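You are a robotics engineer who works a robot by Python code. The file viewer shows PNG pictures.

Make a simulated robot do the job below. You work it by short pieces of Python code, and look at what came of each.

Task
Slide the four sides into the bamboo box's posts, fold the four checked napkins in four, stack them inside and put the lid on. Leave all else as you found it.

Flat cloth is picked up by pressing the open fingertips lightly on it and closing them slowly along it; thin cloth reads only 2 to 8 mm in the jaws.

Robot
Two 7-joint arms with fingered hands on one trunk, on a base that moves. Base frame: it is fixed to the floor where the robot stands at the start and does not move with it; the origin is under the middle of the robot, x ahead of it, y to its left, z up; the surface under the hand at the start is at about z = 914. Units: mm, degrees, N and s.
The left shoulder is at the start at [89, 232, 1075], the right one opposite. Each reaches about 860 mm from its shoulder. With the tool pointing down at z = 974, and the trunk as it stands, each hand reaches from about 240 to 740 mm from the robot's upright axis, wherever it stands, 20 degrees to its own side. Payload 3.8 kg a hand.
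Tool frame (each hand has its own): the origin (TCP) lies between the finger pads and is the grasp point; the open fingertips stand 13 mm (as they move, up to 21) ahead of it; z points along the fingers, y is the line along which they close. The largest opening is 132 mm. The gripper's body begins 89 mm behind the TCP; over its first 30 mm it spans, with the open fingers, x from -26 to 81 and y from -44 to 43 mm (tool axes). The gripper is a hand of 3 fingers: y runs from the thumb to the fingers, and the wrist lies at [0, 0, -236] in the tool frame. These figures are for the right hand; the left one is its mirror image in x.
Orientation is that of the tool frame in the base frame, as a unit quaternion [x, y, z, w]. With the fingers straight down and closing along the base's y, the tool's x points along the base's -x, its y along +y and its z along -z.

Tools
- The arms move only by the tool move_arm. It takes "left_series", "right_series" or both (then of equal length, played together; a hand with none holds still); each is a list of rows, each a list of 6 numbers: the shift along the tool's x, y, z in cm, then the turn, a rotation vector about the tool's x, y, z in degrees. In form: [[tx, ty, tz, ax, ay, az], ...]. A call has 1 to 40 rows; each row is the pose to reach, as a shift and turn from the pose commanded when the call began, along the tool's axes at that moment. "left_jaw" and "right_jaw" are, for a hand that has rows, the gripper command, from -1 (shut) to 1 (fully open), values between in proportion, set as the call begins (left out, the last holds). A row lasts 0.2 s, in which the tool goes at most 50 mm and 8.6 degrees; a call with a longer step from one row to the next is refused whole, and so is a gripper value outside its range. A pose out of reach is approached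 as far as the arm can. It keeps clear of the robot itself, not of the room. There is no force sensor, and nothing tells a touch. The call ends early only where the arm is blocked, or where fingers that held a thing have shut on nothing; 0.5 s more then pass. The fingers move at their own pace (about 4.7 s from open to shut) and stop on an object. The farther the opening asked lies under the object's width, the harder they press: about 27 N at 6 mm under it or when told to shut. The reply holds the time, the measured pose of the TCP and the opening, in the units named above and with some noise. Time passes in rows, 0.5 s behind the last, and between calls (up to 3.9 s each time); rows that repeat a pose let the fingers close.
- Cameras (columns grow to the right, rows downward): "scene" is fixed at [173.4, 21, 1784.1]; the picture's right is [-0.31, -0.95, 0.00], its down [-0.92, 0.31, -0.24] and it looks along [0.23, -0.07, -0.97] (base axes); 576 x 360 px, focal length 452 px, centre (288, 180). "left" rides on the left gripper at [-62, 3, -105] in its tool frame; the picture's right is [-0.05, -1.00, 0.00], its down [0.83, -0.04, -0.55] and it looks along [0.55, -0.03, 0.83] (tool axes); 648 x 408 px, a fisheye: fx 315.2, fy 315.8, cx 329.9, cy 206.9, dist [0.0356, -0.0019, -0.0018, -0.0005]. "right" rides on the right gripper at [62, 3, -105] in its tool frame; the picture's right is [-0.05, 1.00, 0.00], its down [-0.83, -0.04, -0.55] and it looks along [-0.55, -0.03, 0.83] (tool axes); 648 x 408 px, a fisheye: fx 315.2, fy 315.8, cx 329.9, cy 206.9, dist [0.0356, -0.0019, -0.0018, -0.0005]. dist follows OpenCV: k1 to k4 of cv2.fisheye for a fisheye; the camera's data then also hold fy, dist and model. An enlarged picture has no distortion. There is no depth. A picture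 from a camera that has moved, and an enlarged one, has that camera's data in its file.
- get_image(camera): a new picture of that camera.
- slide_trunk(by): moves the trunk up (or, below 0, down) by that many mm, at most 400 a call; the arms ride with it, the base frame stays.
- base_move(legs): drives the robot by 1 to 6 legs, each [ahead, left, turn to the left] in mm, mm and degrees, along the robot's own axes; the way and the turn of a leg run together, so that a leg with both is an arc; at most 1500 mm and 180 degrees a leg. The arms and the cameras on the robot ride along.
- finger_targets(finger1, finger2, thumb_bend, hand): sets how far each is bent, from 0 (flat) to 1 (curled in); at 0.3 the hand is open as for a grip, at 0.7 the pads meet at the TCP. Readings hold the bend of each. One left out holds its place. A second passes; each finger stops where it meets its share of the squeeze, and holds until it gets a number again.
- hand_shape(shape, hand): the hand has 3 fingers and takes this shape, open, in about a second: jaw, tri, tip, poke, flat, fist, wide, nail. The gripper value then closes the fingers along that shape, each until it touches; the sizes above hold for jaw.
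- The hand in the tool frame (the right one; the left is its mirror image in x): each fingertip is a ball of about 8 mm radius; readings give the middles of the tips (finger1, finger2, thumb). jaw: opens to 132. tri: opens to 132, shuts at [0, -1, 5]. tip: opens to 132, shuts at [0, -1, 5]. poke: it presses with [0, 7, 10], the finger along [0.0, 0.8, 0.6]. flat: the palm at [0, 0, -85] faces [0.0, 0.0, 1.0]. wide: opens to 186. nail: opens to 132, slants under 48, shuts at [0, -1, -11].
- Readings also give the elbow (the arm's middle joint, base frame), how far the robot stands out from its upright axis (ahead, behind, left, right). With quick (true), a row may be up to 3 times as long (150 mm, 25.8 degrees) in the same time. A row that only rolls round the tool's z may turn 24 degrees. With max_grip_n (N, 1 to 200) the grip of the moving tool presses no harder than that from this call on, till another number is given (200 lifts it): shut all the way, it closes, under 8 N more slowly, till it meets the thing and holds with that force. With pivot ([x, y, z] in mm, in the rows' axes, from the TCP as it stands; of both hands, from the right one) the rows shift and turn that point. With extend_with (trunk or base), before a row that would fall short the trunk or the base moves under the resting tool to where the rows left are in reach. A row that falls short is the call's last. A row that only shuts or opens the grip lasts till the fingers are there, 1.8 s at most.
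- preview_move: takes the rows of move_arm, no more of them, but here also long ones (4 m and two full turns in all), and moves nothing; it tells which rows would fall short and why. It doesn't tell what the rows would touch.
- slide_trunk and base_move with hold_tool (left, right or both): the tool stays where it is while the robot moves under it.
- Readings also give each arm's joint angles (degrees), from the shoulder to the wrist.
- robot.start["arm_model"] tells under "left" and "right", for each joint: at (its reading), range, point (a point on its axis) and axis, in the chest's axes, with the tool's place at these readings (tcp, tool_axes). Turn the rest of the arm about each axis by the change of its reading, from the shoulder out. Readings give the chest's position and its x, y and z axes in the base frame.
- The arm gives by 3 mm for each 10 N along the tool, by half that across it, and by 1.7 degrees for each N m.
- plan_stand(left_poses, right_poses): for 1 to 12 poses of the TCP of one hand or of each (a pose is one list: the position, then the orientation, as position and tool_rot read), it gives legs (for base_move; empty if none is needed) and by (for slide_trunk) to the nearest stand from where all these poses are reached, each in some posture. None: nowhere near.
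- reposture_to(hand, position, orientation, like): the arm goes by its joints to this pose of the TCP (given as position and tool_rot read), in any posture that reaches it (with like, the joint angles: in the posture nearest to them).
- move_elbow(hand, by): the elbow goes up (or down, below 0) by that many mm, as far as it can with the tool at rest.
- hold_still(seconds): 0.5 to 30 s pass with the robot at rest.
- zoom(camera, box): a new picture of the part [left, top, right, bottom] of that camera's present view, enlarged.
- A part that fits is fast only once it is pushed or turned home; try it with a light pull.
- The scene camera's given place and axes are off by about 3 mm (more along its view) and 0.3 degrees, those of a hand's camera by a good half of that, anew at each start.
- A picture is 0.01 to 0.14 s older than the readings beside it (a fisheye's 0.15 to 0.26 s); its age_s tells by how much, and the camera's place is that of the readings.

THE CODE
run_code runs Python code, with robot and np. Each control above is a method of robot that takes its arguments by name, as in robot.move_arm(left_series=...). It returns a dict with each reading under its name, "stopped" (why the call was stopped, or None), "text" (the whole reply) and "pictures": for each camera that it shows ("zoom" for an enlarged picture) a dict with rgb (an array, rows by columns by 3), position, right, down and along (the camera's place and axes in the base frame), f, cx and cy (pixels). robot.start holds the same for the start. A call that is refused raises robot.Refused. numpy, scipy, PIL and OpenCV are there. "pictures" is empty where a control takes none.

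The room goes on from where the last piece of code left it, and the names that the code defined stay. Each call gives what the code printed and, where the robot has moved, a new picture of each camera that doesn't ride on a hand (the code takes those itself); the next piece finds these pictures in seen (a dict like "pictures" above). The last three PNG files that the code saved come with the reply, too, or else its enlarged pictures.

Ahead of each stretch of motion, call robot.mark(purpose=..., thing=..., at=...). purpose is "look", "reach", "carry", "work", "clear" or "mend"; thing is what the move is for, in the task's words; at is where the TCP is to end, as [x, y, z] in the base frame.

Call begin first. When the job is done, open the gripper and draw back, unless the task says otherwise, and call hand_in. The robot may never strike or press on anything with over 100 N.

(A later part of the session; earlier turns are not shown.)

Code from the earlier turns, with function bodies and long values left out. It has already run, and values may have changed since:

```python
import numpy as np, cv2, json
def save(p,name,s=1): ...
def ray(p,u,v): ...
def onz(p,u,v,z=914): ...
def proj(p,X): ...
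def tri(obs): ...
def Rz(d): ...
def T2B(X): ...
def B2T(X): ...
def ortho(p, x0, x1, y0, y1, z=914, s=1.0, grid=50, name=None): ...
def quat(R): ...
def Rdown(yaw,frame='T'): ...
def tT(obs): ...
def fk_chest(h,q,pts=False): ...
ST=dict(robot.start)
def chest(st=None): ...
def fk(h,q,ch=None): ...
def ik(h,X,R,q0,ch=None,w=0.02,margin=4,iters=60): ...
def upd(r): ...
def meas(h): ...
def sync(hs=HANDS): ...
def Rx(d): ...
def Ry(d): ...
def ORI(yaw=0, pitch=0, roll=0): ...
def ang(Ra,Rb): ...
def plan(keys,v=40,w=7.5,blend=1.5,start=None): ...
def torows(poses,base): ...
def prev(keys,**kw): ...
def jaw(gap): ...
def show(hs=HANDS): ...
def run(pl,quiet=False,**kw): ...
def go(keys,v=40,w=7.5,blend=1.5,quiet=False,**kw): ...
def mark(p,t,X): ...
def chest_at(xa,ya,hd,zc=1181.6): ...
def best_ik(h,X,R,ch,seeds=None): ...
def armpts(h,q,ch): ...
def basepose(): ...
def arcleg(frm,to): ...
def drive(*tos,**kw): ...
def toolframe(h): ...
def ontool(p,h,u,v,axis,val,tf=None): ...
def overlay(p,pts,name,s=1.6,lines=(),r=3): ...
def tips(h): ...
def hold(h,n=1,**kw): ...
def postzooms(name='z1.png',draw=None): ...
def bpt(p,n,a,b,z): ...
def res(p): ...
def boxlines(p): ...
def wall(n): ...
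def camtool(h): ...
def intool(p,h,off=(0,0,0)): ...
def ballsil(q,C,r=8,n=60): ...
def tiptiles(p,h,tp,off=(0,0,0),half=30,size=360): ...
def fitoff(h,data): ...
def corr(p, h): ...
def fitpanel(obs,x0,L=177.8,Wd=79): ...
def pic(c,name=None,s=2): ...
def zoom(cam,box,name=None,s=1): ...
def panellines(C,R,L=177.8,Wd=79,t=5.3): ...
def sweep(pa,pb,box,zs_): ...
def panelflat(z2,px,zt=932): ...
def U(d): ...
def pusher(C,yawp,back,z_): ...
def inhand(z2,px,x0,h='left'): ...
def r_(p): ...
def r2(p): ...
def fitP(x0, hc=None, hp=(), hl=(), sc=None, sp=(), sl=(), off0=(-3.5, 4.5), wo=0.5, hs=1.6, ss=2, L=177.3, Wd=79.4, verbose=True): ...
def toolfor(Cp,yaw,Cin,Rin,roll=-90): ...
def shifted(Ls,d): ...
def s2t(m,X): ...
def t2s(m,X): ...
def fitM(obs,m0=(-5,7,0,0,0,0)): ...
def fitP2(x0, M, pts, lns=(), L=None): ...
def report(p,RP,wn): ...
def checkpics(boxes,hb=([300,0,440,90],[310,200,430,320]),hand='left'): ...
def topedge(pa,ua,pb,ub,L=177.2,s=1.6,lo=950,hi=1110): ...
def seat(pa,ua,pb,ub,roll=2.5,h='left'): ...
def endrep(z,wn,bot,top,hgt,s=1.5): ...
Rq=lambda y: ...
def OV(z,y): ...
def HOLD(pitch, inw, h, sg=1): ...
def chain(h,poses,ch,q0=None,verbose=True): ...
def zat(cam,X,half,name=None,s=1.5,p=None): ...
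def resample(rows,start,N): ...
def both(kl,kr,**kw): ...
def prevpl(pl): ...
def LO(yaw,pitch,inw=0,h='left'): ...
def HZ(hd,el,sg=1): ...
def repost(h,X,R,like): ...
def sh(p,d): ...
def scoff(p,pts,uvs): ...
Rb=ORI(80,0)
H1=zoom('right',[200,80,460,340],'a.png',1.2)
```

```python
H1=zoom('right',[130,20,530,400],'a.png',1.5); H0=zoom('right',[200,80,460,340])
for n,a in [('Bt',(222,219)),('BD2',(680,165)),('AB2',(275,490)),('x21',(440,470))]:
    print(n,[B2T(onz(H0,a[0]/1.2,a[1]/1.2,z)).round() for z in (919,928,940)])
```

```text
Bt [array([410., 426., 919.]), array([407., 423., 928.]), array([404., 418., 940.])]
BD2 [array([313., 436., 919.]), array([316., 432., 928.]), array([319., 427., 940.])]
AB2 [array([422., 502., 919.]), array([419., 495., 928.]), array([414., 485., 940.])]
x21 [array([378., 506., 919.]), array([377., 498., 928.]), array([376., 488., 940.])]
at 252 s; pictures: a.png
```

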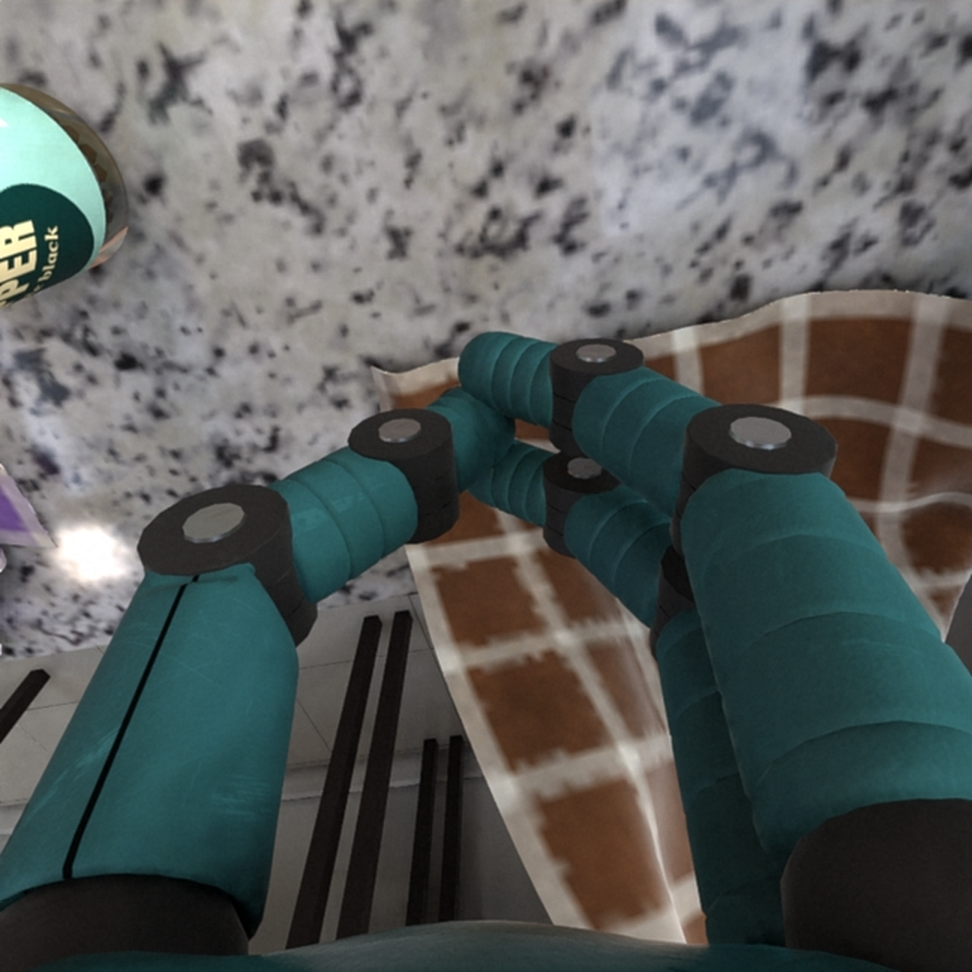

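```python
Rb=ORI(76,0)
mark('mend','brown checked napkin',[368,444,931])
pl=both([dict(left=((338,550,1098),None),v=6),dict(n=1.5)],[dict(right=((370,428,978),Rb),n=3),dict(right=((368,442,950),Rb),v=10),dict(n=0.7)],blend=1)
run(pl,right_jaw=jaw(48))
H1=zoom('right',[170,50,490,370],'a.png',1.5)
```

```text
left T [ 337.9  550.1 1098. ] err [-0.1  0.1  0. ] aerr 0.3 gap 0.0 q [ 86  77 -63 103 -73  62  53] elb [  28.  846. 1252.]
right T [368.  442.3 950.4] err [0.  0.3 0.4] aerr 0.3 gap 49.2 q [ 101    6  -77   35   94  -87 -116] elb [ 157.  230. 1198.]
at 253 s; pictures: scene, a.png
```

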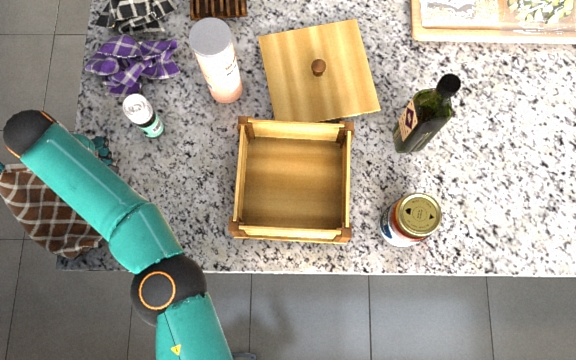

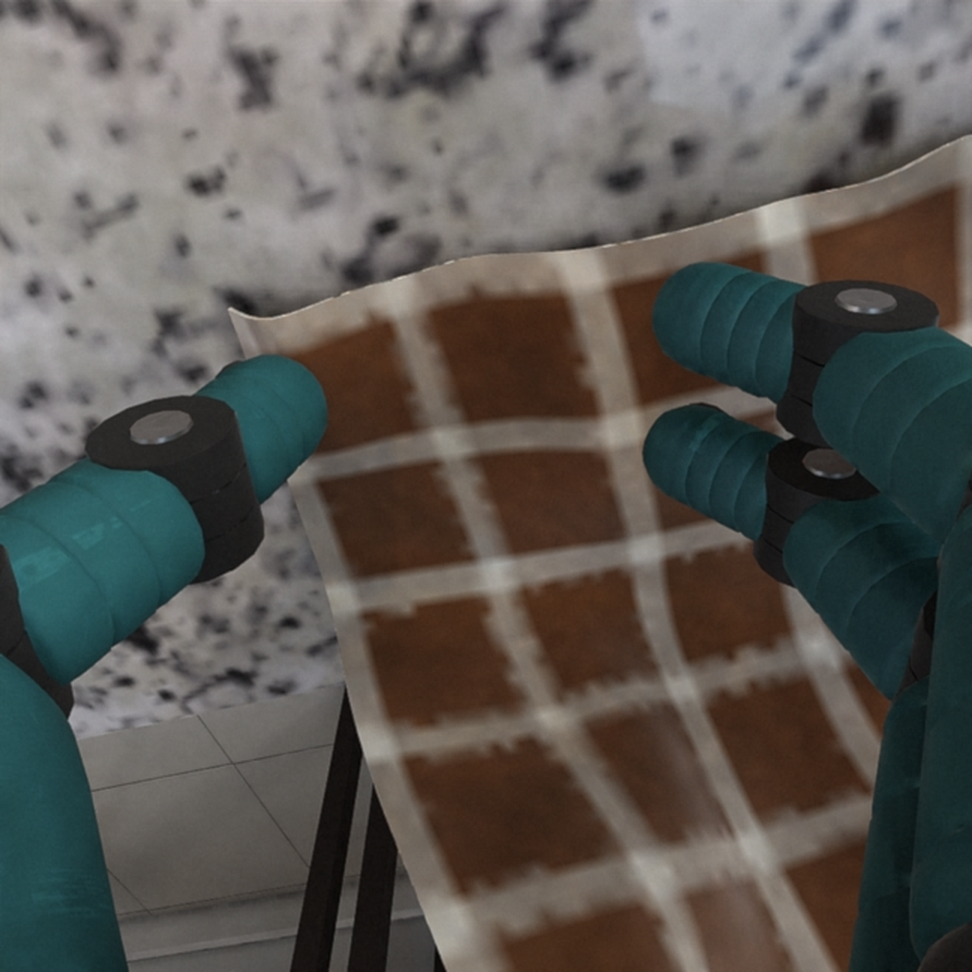

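```python
for n,a in [('Bt',(230,308)),('kink',(262,318)),('BD1',(400,278)),('BD2',(575,250)),('BD3',(780,202)),('AB1',(292,475)),('x11',(450,440)),('x12',(622,428)),('AB2',(330,600))]:
    print(n,[B2T(onz(H1,a[0]/1.5,a[1]/1.5,z)).round() for z in (919,930,945)])
print(np.array(tips('right')).round())
overlay(H1,[np.r_[t[:2],919] for t in tips('right')],'a.png',1.5,r=8);
```

```text
Bt [array([410., 426., 919.]), array([405., 423., 930.]), array([399., 419., 945.])]
kink [array([406., 430., 919.]), array([401., 426., 930.]), array([395., 421., 945.])]
BD1 [array([379., 430., 919.]), array([377., 426., 930.]), array([374., 422., 945.])]
BD2 [array([349., 434., 919.]), array([349., 430., 930.]), array([349., 425., 945.])]
BD3 [array([315., 436., 919.]), array([318., 432., 930.]), array([322., 426., 945.])]
AB1 [array([415., 462., 919.]), array([409., 456., 930.]), array([402., 448., 945.])]
x11 [array([381., 464., 919.]), array([379., 457., 930.]), array([376., 449., 945.])]
x12 [array([348., 471., 919.]), array([349., 464., 930.]), array([349., 455., 945.])]
AB2 [array([420., 496., 919.]), array([415., 487., 930.]), array([407., 475., 945.])]
[[335. 438. 945.]
 [340. 462. 946.]
 [400. 435. 946.]]
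at 253 s; pictures: a.png
```

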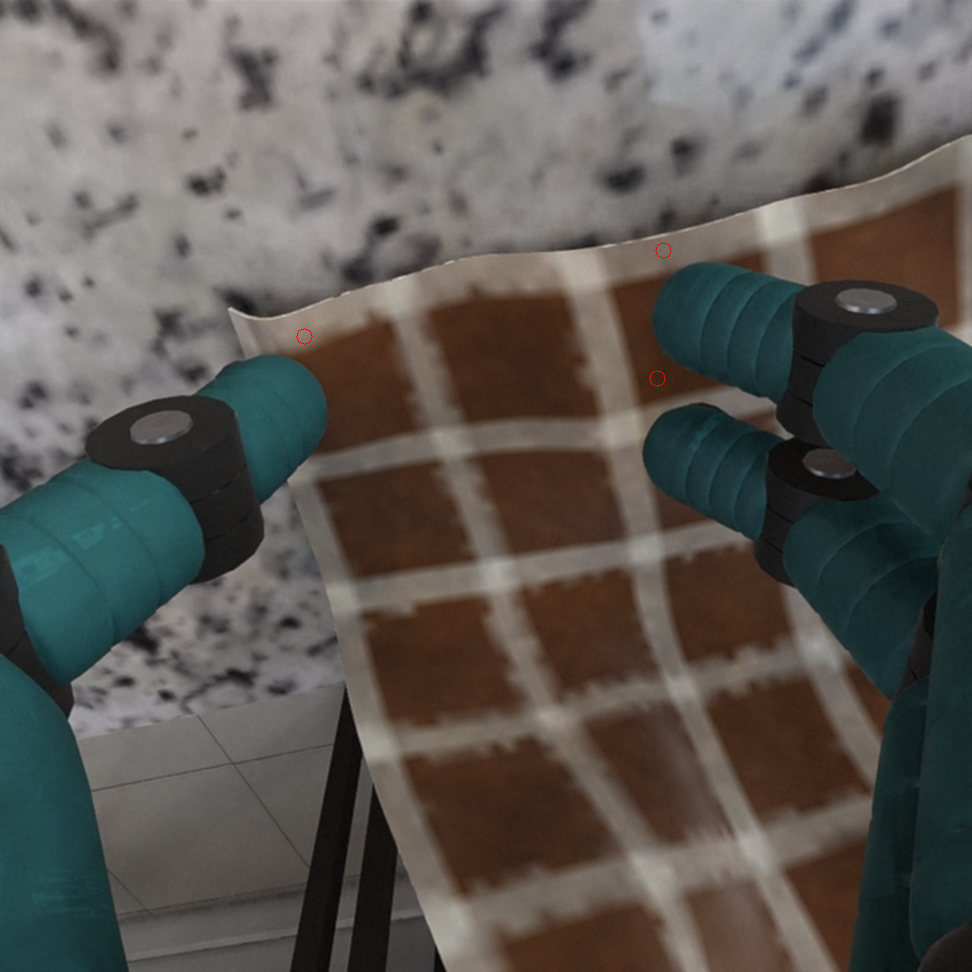

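```python
go([dict(right=((364,450,940),Rb),v=8),dict(right=((364,450,930.3),Rb),v=5),dict(n=0.5)],blend=0.5)
H1=zoom('right',[200,80,460,340],'a.png',1.2)
if ST['right_position'][2]-930.3>0.6:
    hold('right',1,right_jaw=-1,max_grip_n=7)
    print(ST['right_fingertips'],ST['right_bend'],ST['t'])
    H1=zoom('right',[200,80,460,340],'b.png',1.2)
```

```text
right T [363.9 449.8 932.5] err [-0.1 -0.2  2.2] aerr 0.3 gap 49.0 q [ 100    4  -77   33   93  -86 -116] elb [ 153.  238. 1187.]
right T [364.5 450.4 933. ] err [0.5 0.4 2.7] aerr 0.3 gap 0.0 q [ 100    4  -77   34   93  -86 -116] elb [ 153.  238. 1188.]
[[11.9, 4.6, 4.9], [-11.4, 6.4, 6.1], [0.2, -9.7, 4.4]] [0.71, 0.71, 0.7] 257.5
at 258 s; pictures: scene, a.png, b.png
```

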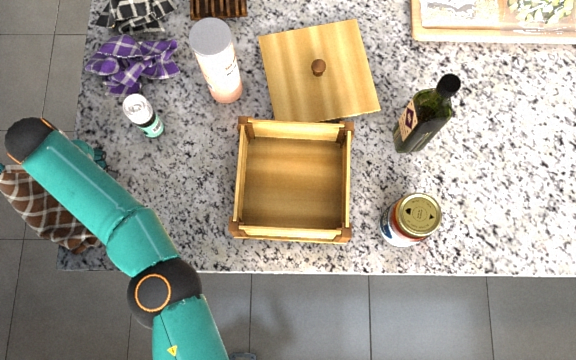

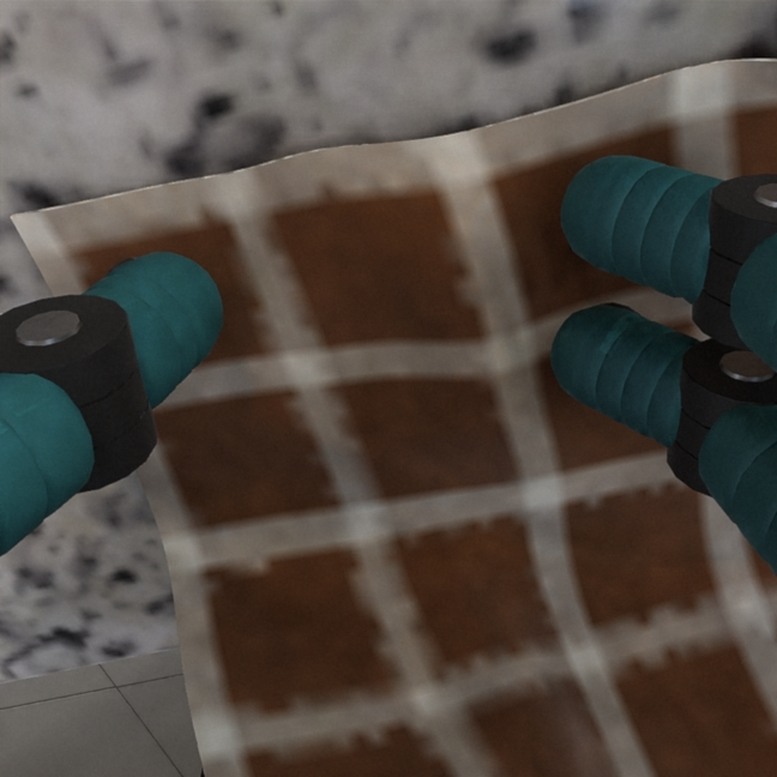

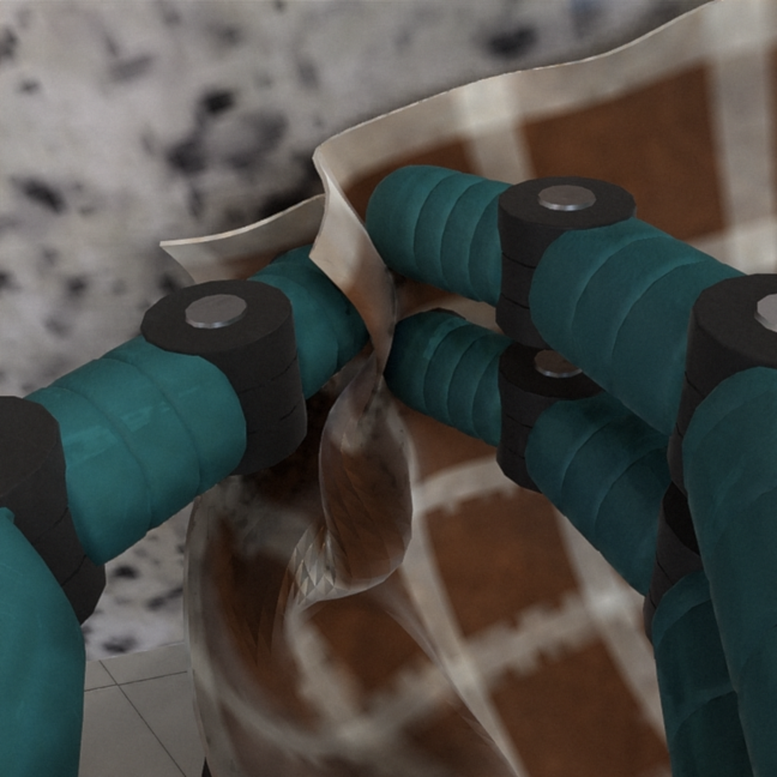

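```python
mark('work','brown checked napkin',[290,255,1200])
keys=[dict(right=((360,440,965),Rb),left=((336,545,1110),None),v=10),
      dict(right=((325,375,1085),LO(84,12,5,'right')),left=((318,520,1185),LO(98,26,32)),v=28),
      dict(right=((285,255,1200),HOLD(30,10,'right',1)),left=((285,478,1232),HOLD(30,35,'left',1)),v=25),dict(n=1)]
pl=plan(keys,blend=2)
if prevpl(pl):
    run(pl,max_grip_n=15)
    print(ST['right_fingertips'],ST['left_fingertips'])
```

```text
19 rows: every row is in reach
left T [ 285.1  478.3 1232.2] err [0.1 0.3 0.2] aerr 0.1 gap 0.0 q [ 98  79 -55 111 -69  64  50] elb [  22.  839. 1294.]
right T [ 284.7  255.2 1200.2] err [-0.3  0.2  0.2] aerr 0.3 gap 0.0 q [ 109   66  -62  115   92  -86 -105] elb [  93.  -65. 1324.]
[[11.5, 3.8, 4.0], [-11.7, 4.3, 4.5], [0.1, -9.9, 3.5]] [[-11.2, 3.6, 6.4], [11.8, -0.2, 4.4], [0.6, -3.2, 2.6]]
at 262 s; pictures: scene
```

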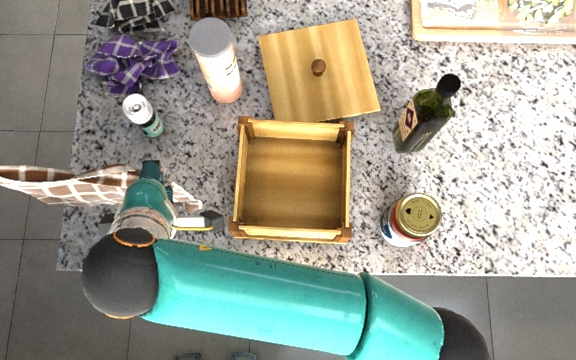

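```python
H1=zoom('right',[0,0,648,408],'a.png',1.5); H2=zoom('left',[0,0,648,408],'b.png',1.5); H3=zoom('scene',[0,110,256,270],'c.png',2)
```

```text
at 263 s; pictures: a.png, b.png, c.png
```

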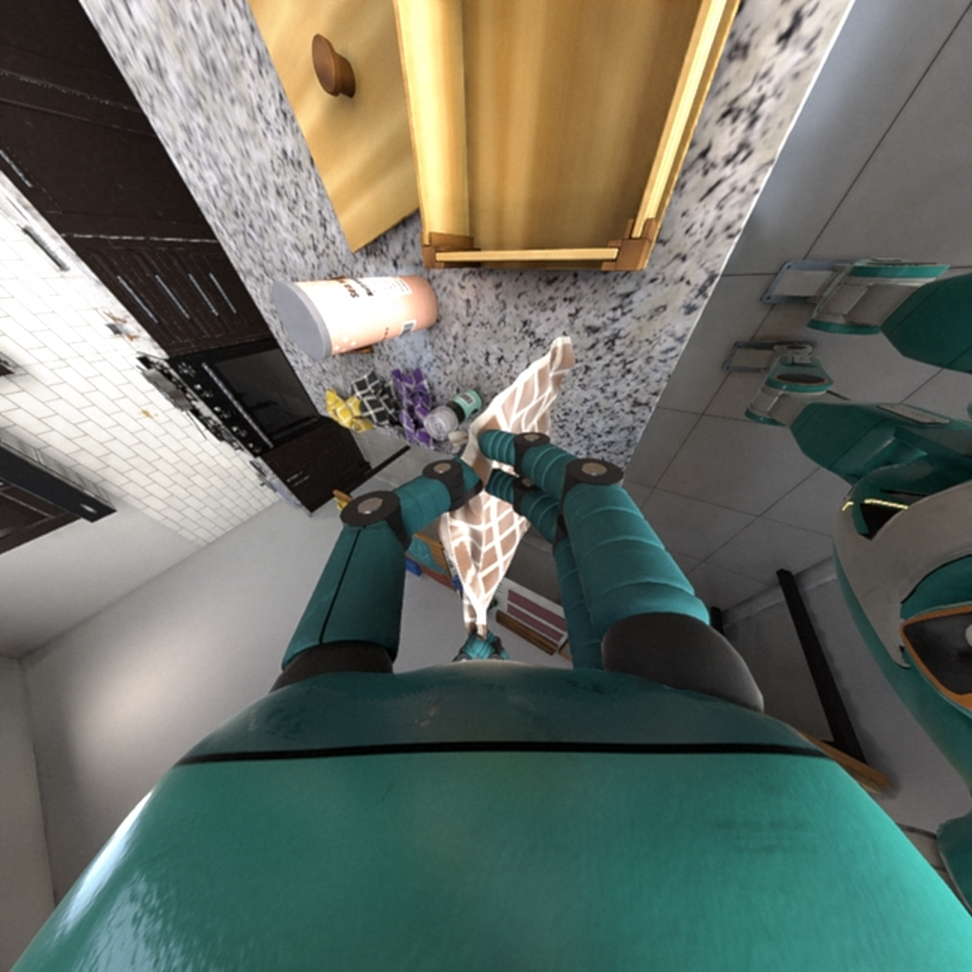

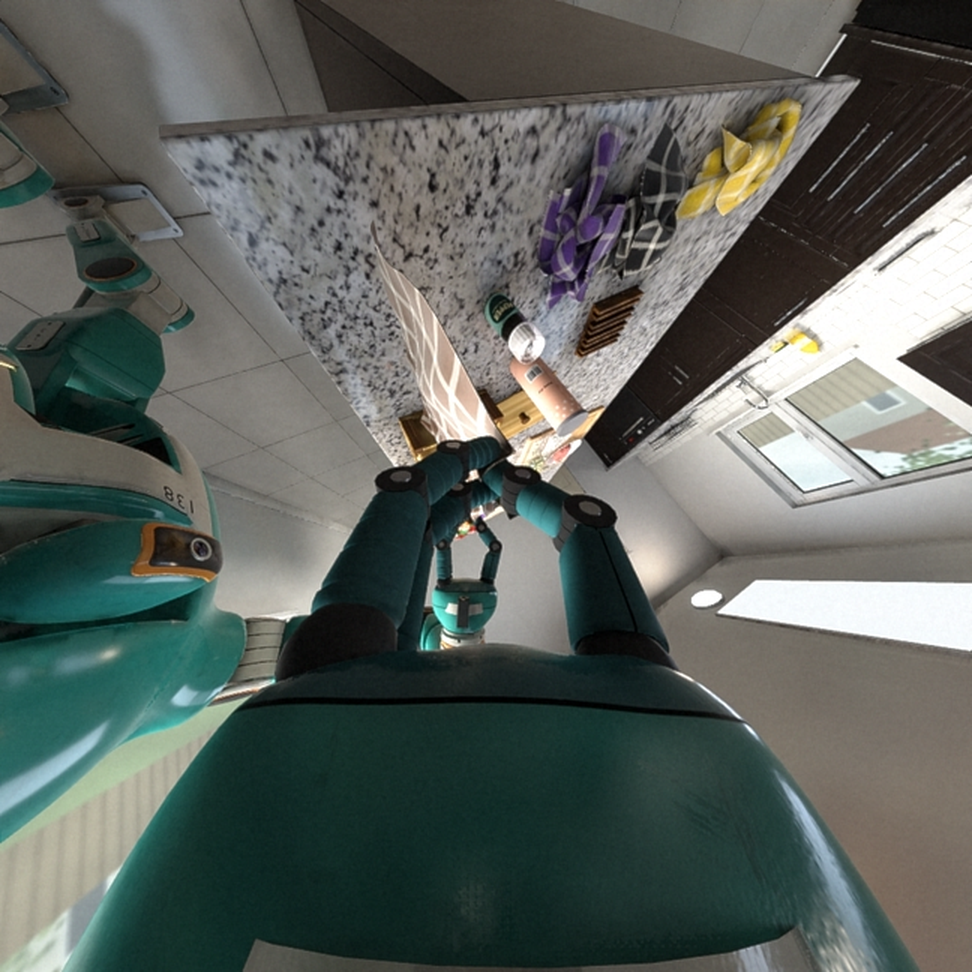

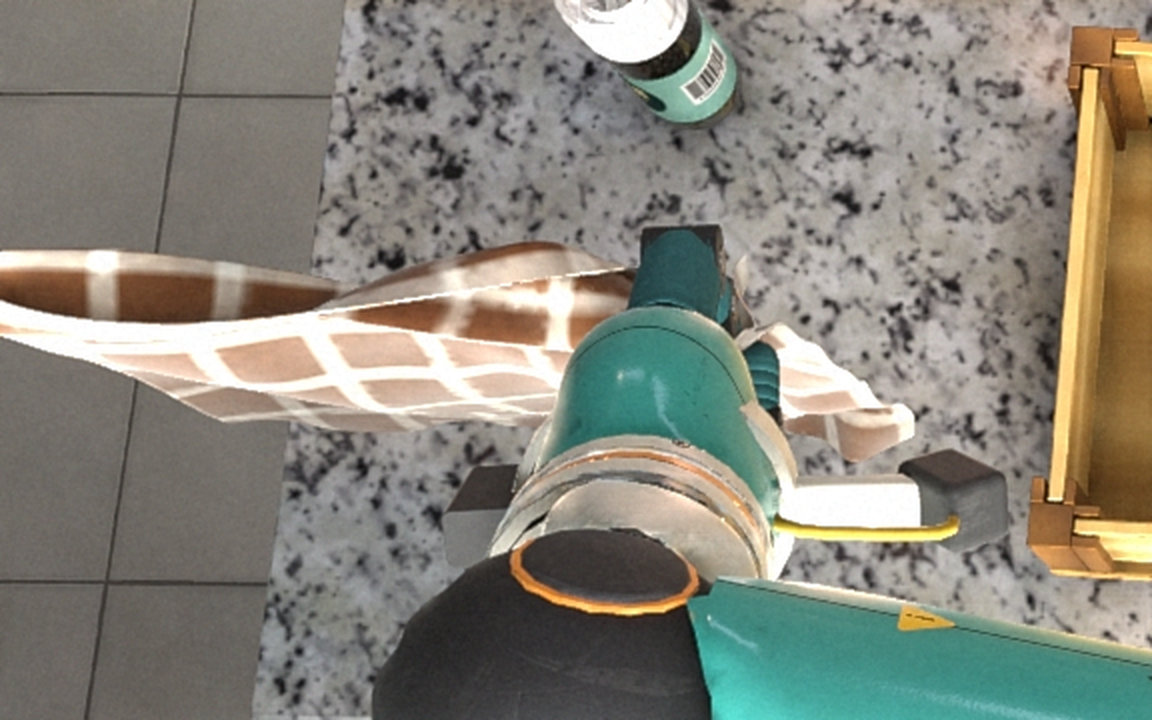

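```python
H1=zoom('right',[280,20,460,200],'a.png',1.5); H2=zoom('left',[170,10,370,210],'b.png',1.5); H3=zoom('scene',[0,130,224,270],'c.png',2)
```

```text
at 263 s; pictures: a.png, b.png, c.png
```

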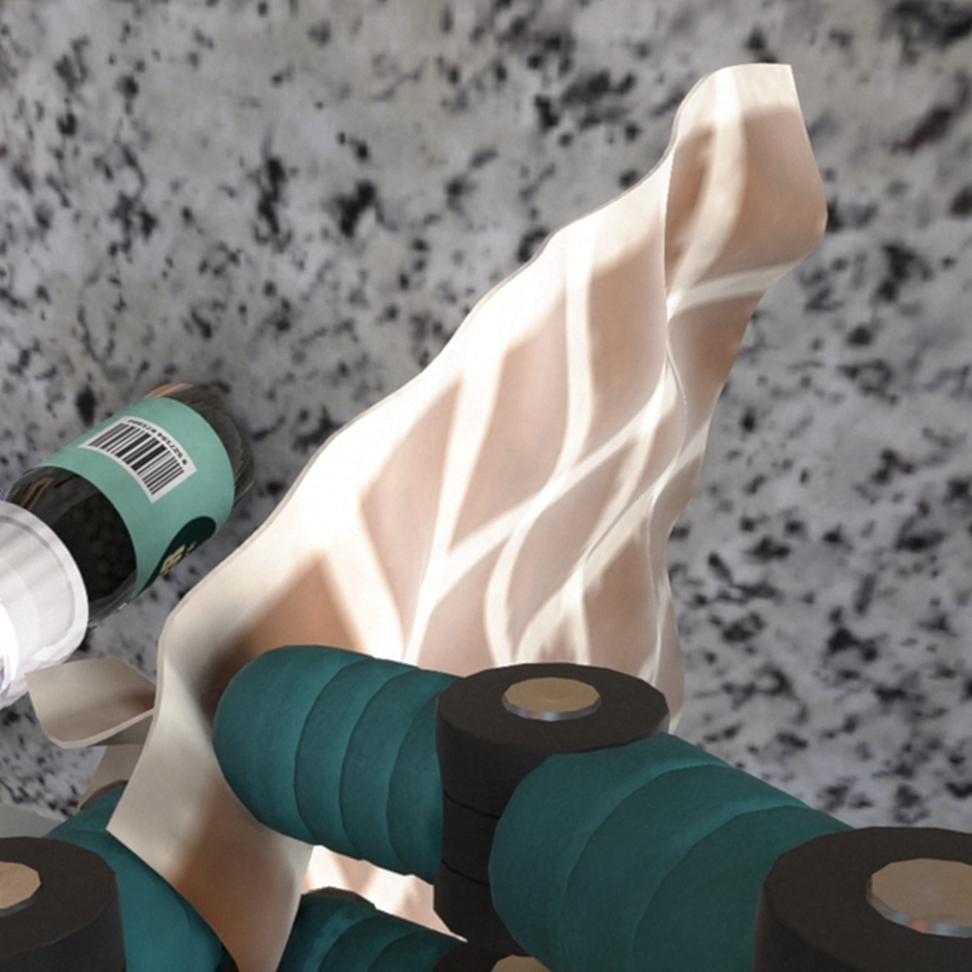

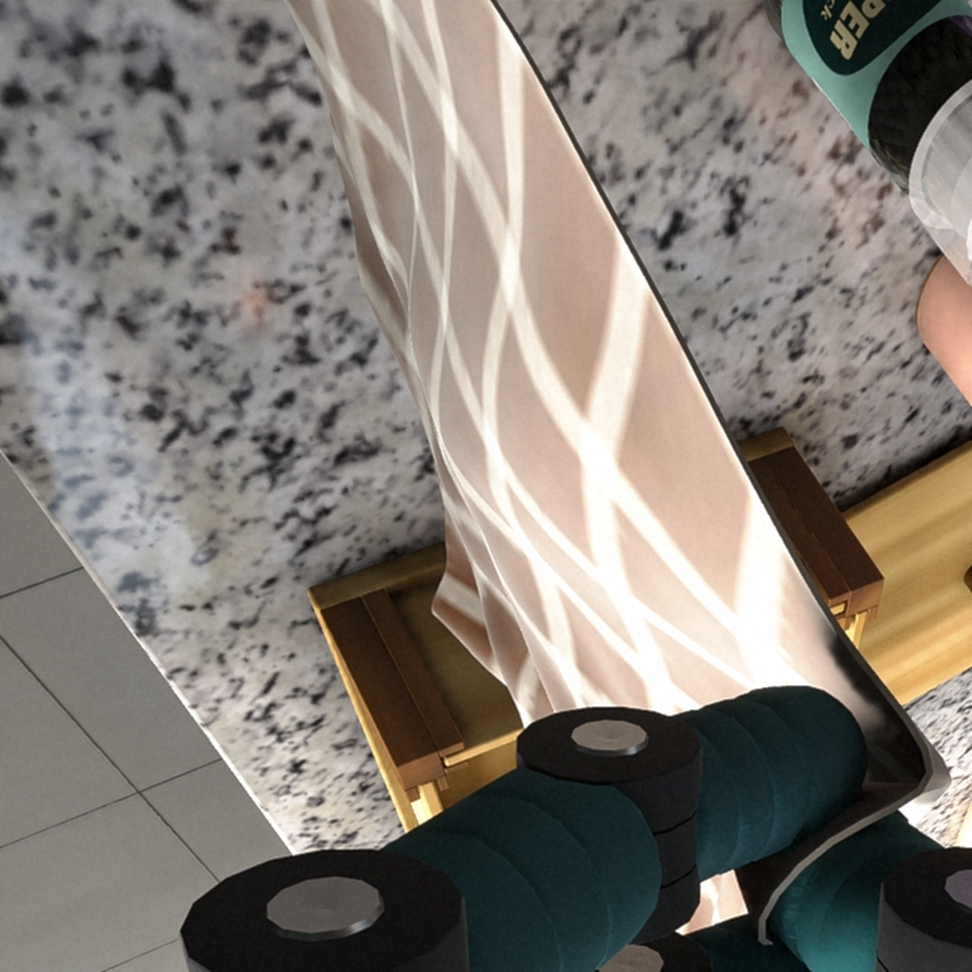

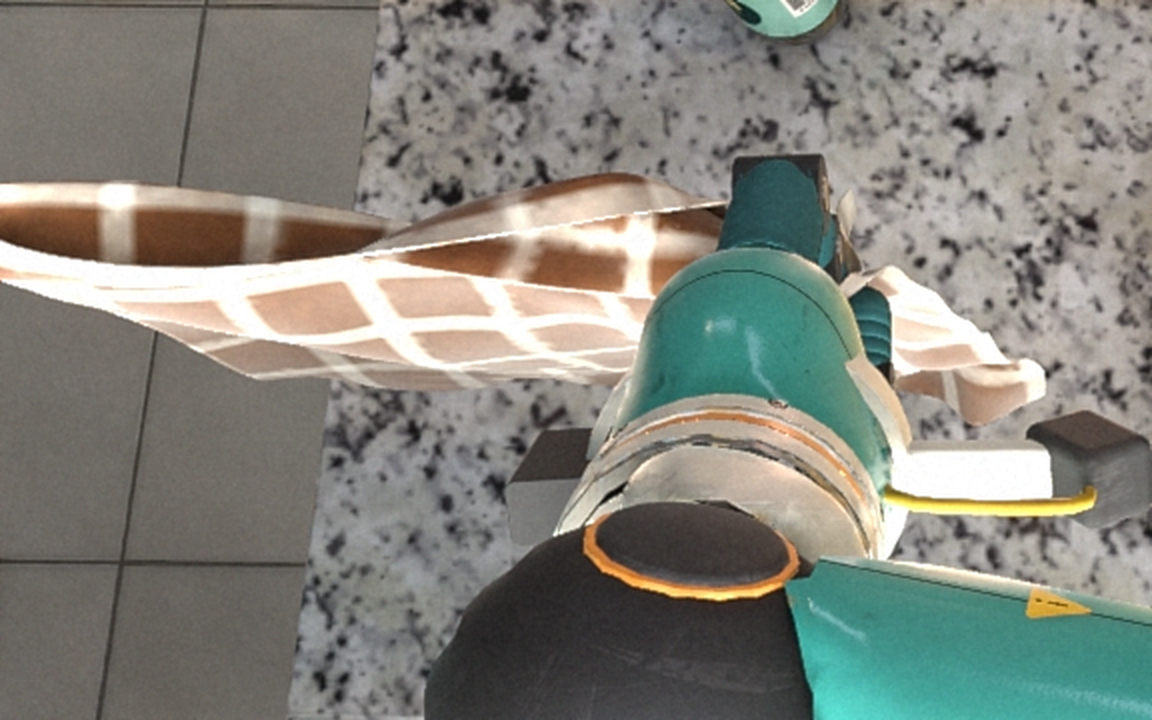

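```python
Hl=zoom('left',[0,0,648,408])
dR=np.array([2,6.5,0]); dL=np.array([-4,5,0.])
D_,e=tT([(H1,791/1.5,65/1.5),(sh(H3,dR),1046/2,396/2)]); print('D',D_,e)
C_,e=tT([(Hl,372/1.5,222/1.5),(sh(H3,dL),253/2,378/2)]); print('C',C_,e,np.linalg.norm(C_-D_))
print(np.linalg.norm(C_-np.mean(tips('left'),0)),np.linalg.norm(D_-np.mean(tips('right'),0)))
```

```text
D [312.2 245.2 938.2] [0.7 0.7]
C [ 299.   498.6 1008.7] [1.8 1.8] 263.3894623527034
222.0676413843807 260.28106697267674
at 263 s; pictures: 510_zoom.png
```

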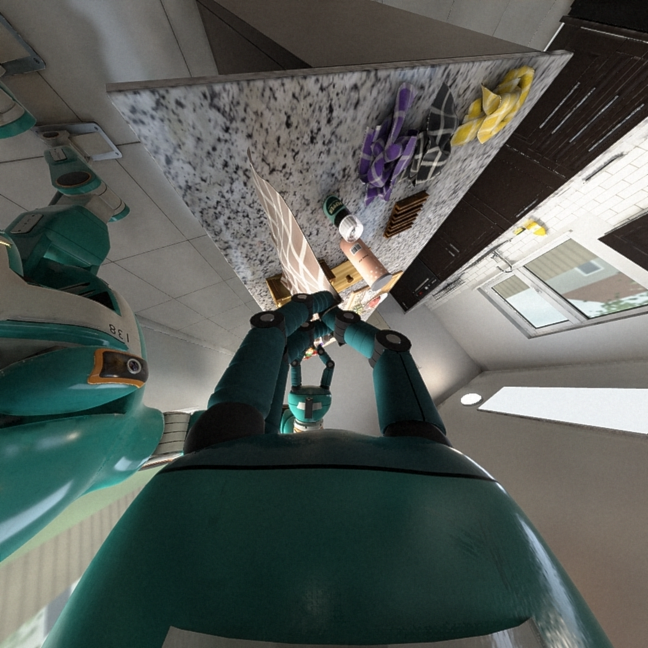

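```python
print(tT([(H2,432/1.5,610/1.5),(sh(H3,dL),975/2,424/2)]),tT([(H2,432/1.5,610/1.5),(H1,826/1.5,232/1.5)]))
for z in (970,985,1000): print(B2T(onz(H1,791/1.5,65/1.5,z)))
H4=zoom('right',[230,170,430,400],'a.png',1.5)
```

```text
(array([ 284.5,  253.7, 1005.1]), array([0.1, 0.1])) (array([ 285.3,  255.7, 1007. ]), array([0.9, 0.9]))
[305.1 239.7 970. ]
[301.7 236.8 985. ]
[ 298.4  233.9 1000. ]
at 263 s; pictures: a.png
```

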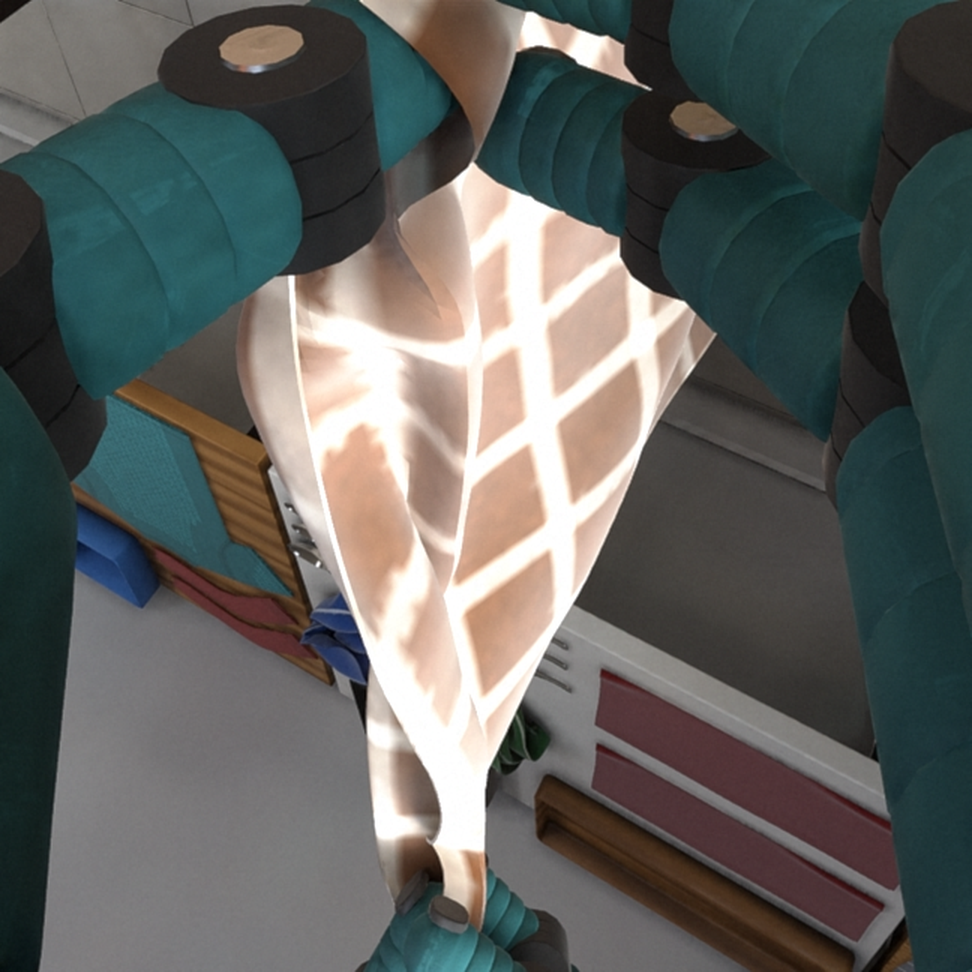

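```python
mark('work','brown checked napkin',[395,245,1143])
pl=plan([dict(right=((392,245,1143),HOLD(18,3,'right',1)),left=((392,485,1165),HOLD(15,35,'left',1)),v=16),dict(n=0.5)],blend=4)
if prevpl(pl): run(pl)
```

```text
13 rows: every row is in reach
left T [ 392.1  485.4 1164.7] err [ 0.1  0.4 -0.3] aerr 0.5 gap 0.0 q [ 96  60 -60  77 -65  75  34] elb [ 101.  772. 1261.]
right T [ 392.   246.1 1142.7] err [ 0.   1.1 -0.3] aerr 0.4 gap 0.0 q [ 106   51  -70   82   92  -90 -124] elb [ 142.    2. 1297.]
at 266 s; pictures: scene
```

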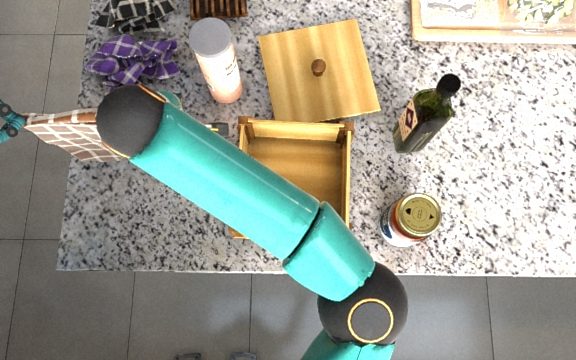

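```python
H1=zoom('right',[0,0,648,408],'a.png',1.5); H2=zoom('left',[0,0,648,408],'b.png',1.5); H3=zoom('scene',[0,70,256,230],'c.png',2)
print(ST['right_fingertips'],ST['left_fingertips'])
```

```text
[[11.5, 3.8, 4.0], [-11.7, 4.3, 4.5], [0.1, -9.9, 3.5]] [[-11.2, 3.6, 6.4], [12.0, -0.7, 3.9], [0.1, -4.2, 3.3]]
at 266 s; pictures: a.png, b.png, c.png
```

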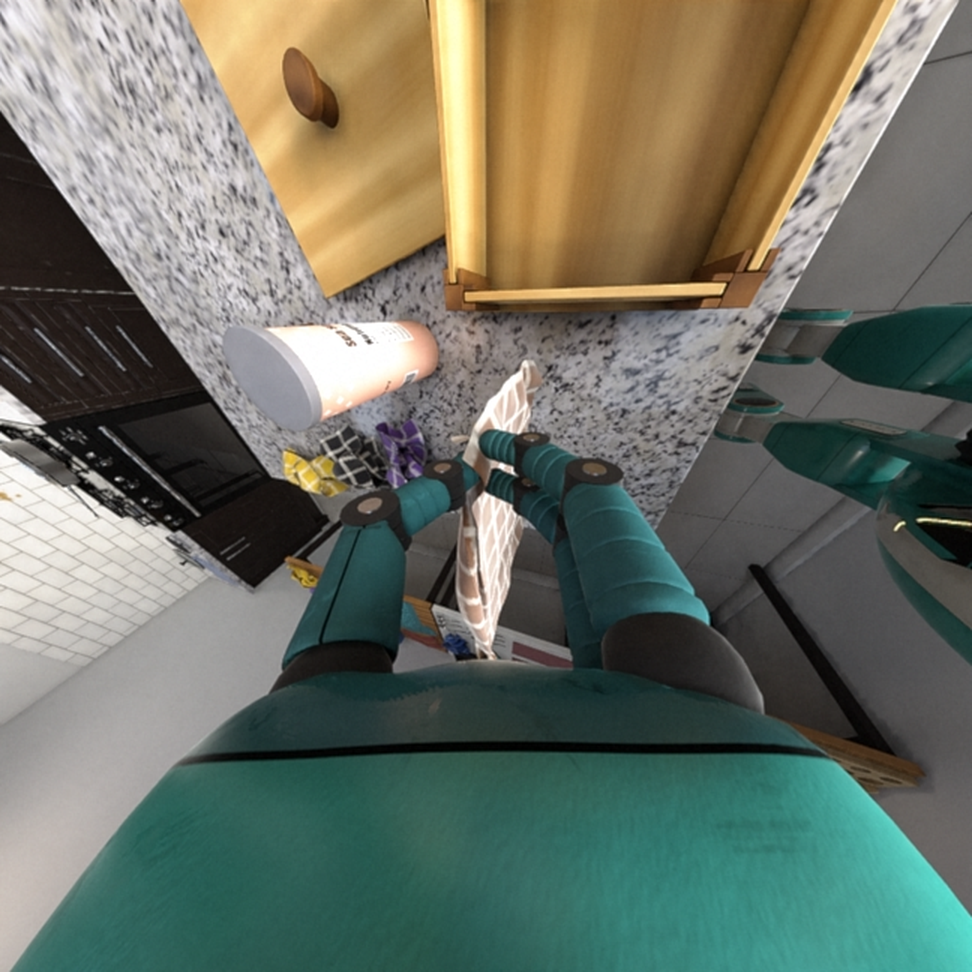

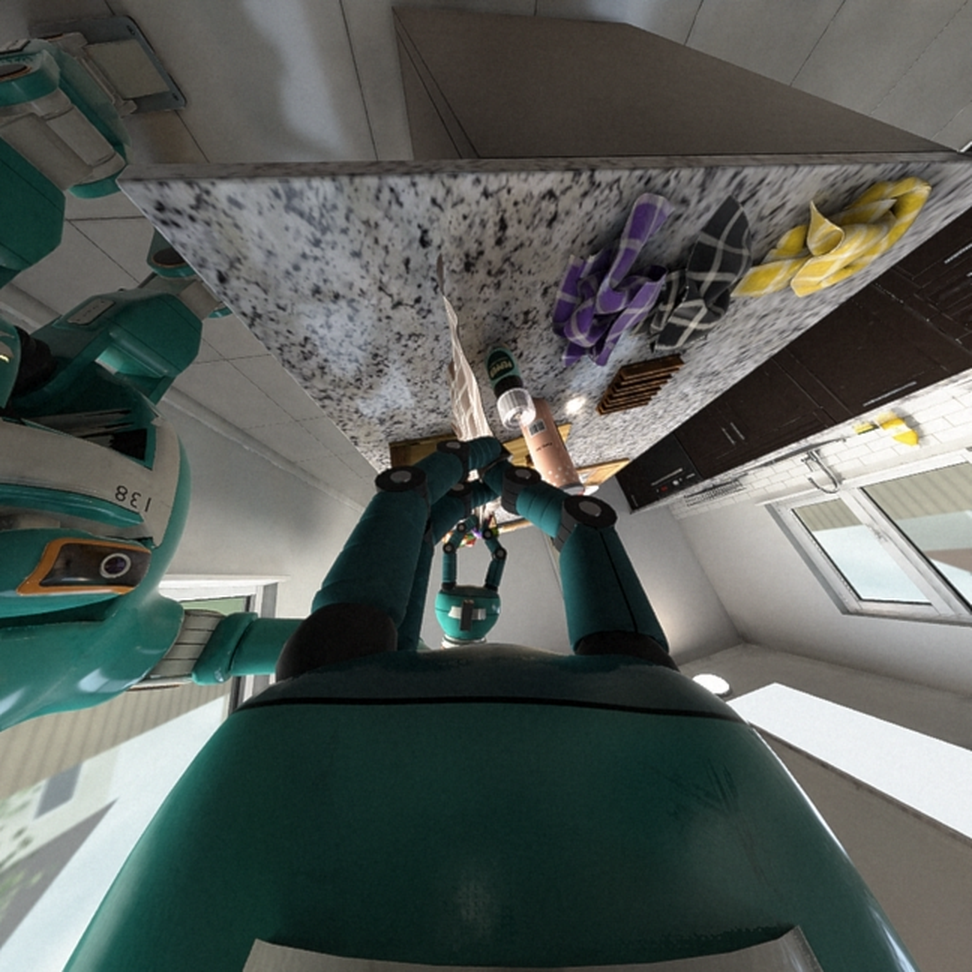

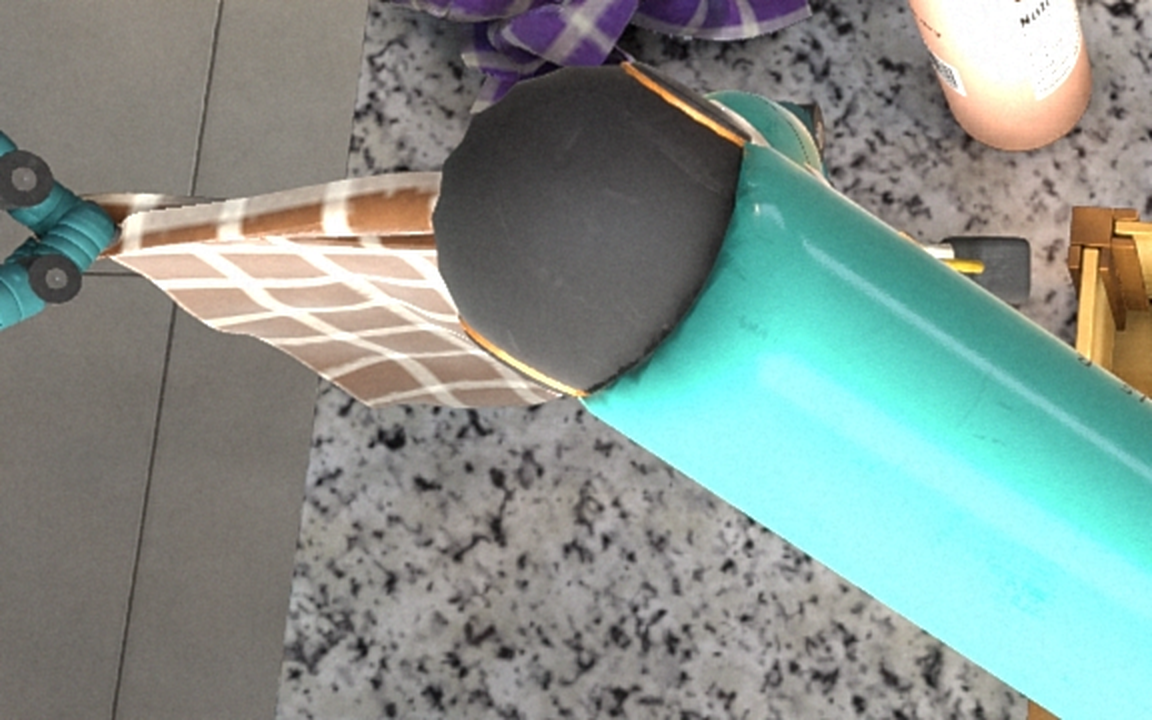

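```python
mark('work','brown checked napkin',[272,248,1018])
def K2(x,z,dz=22,pr=15,pl_=12,yr=248,yl=484,dx=0,**kw):
    return dict(right=((x+dx,yr,z-dz),HOLD(pr,2,'right',1)),left=((x,yl,z),HOLD(pl_,35,'left',1)),**kw)
pl=plan([K2(392,1144,v=12),K2(360,1128,v=14),K2(272,1040,v=18,pr=10,pl_=8),dict(n=0.7)],blend=1.5)
if prevpl(pl):
    run(pl)
    H1=zoom('right',[0,0,648,408],'a.png',1.5); H2=zoom('left',[0,0,648,408],'b.png',1.5); H3=zoom('scene',[0,110,256,270],'c.png',2)
```

```text
14 rows: every row is in reach
left T [ 271.7  484.3 1039.9] err [-0.3  0.3 -0.1] aerr 0.3 gap 0.0 q [ 81  73 -64 110 -67  59  46] elb [  43.  840. 1223.]
right T [ 272.   248.3 1017.7] err [-0.   0.3 -0.3] aerr 0.5 gap 0.0 q [  97   57  -74  111   90  -84 -103] elb [ 131.  -44. 1254.]
at 269 s; pictures: scene, a.png, b.png, c.png
```

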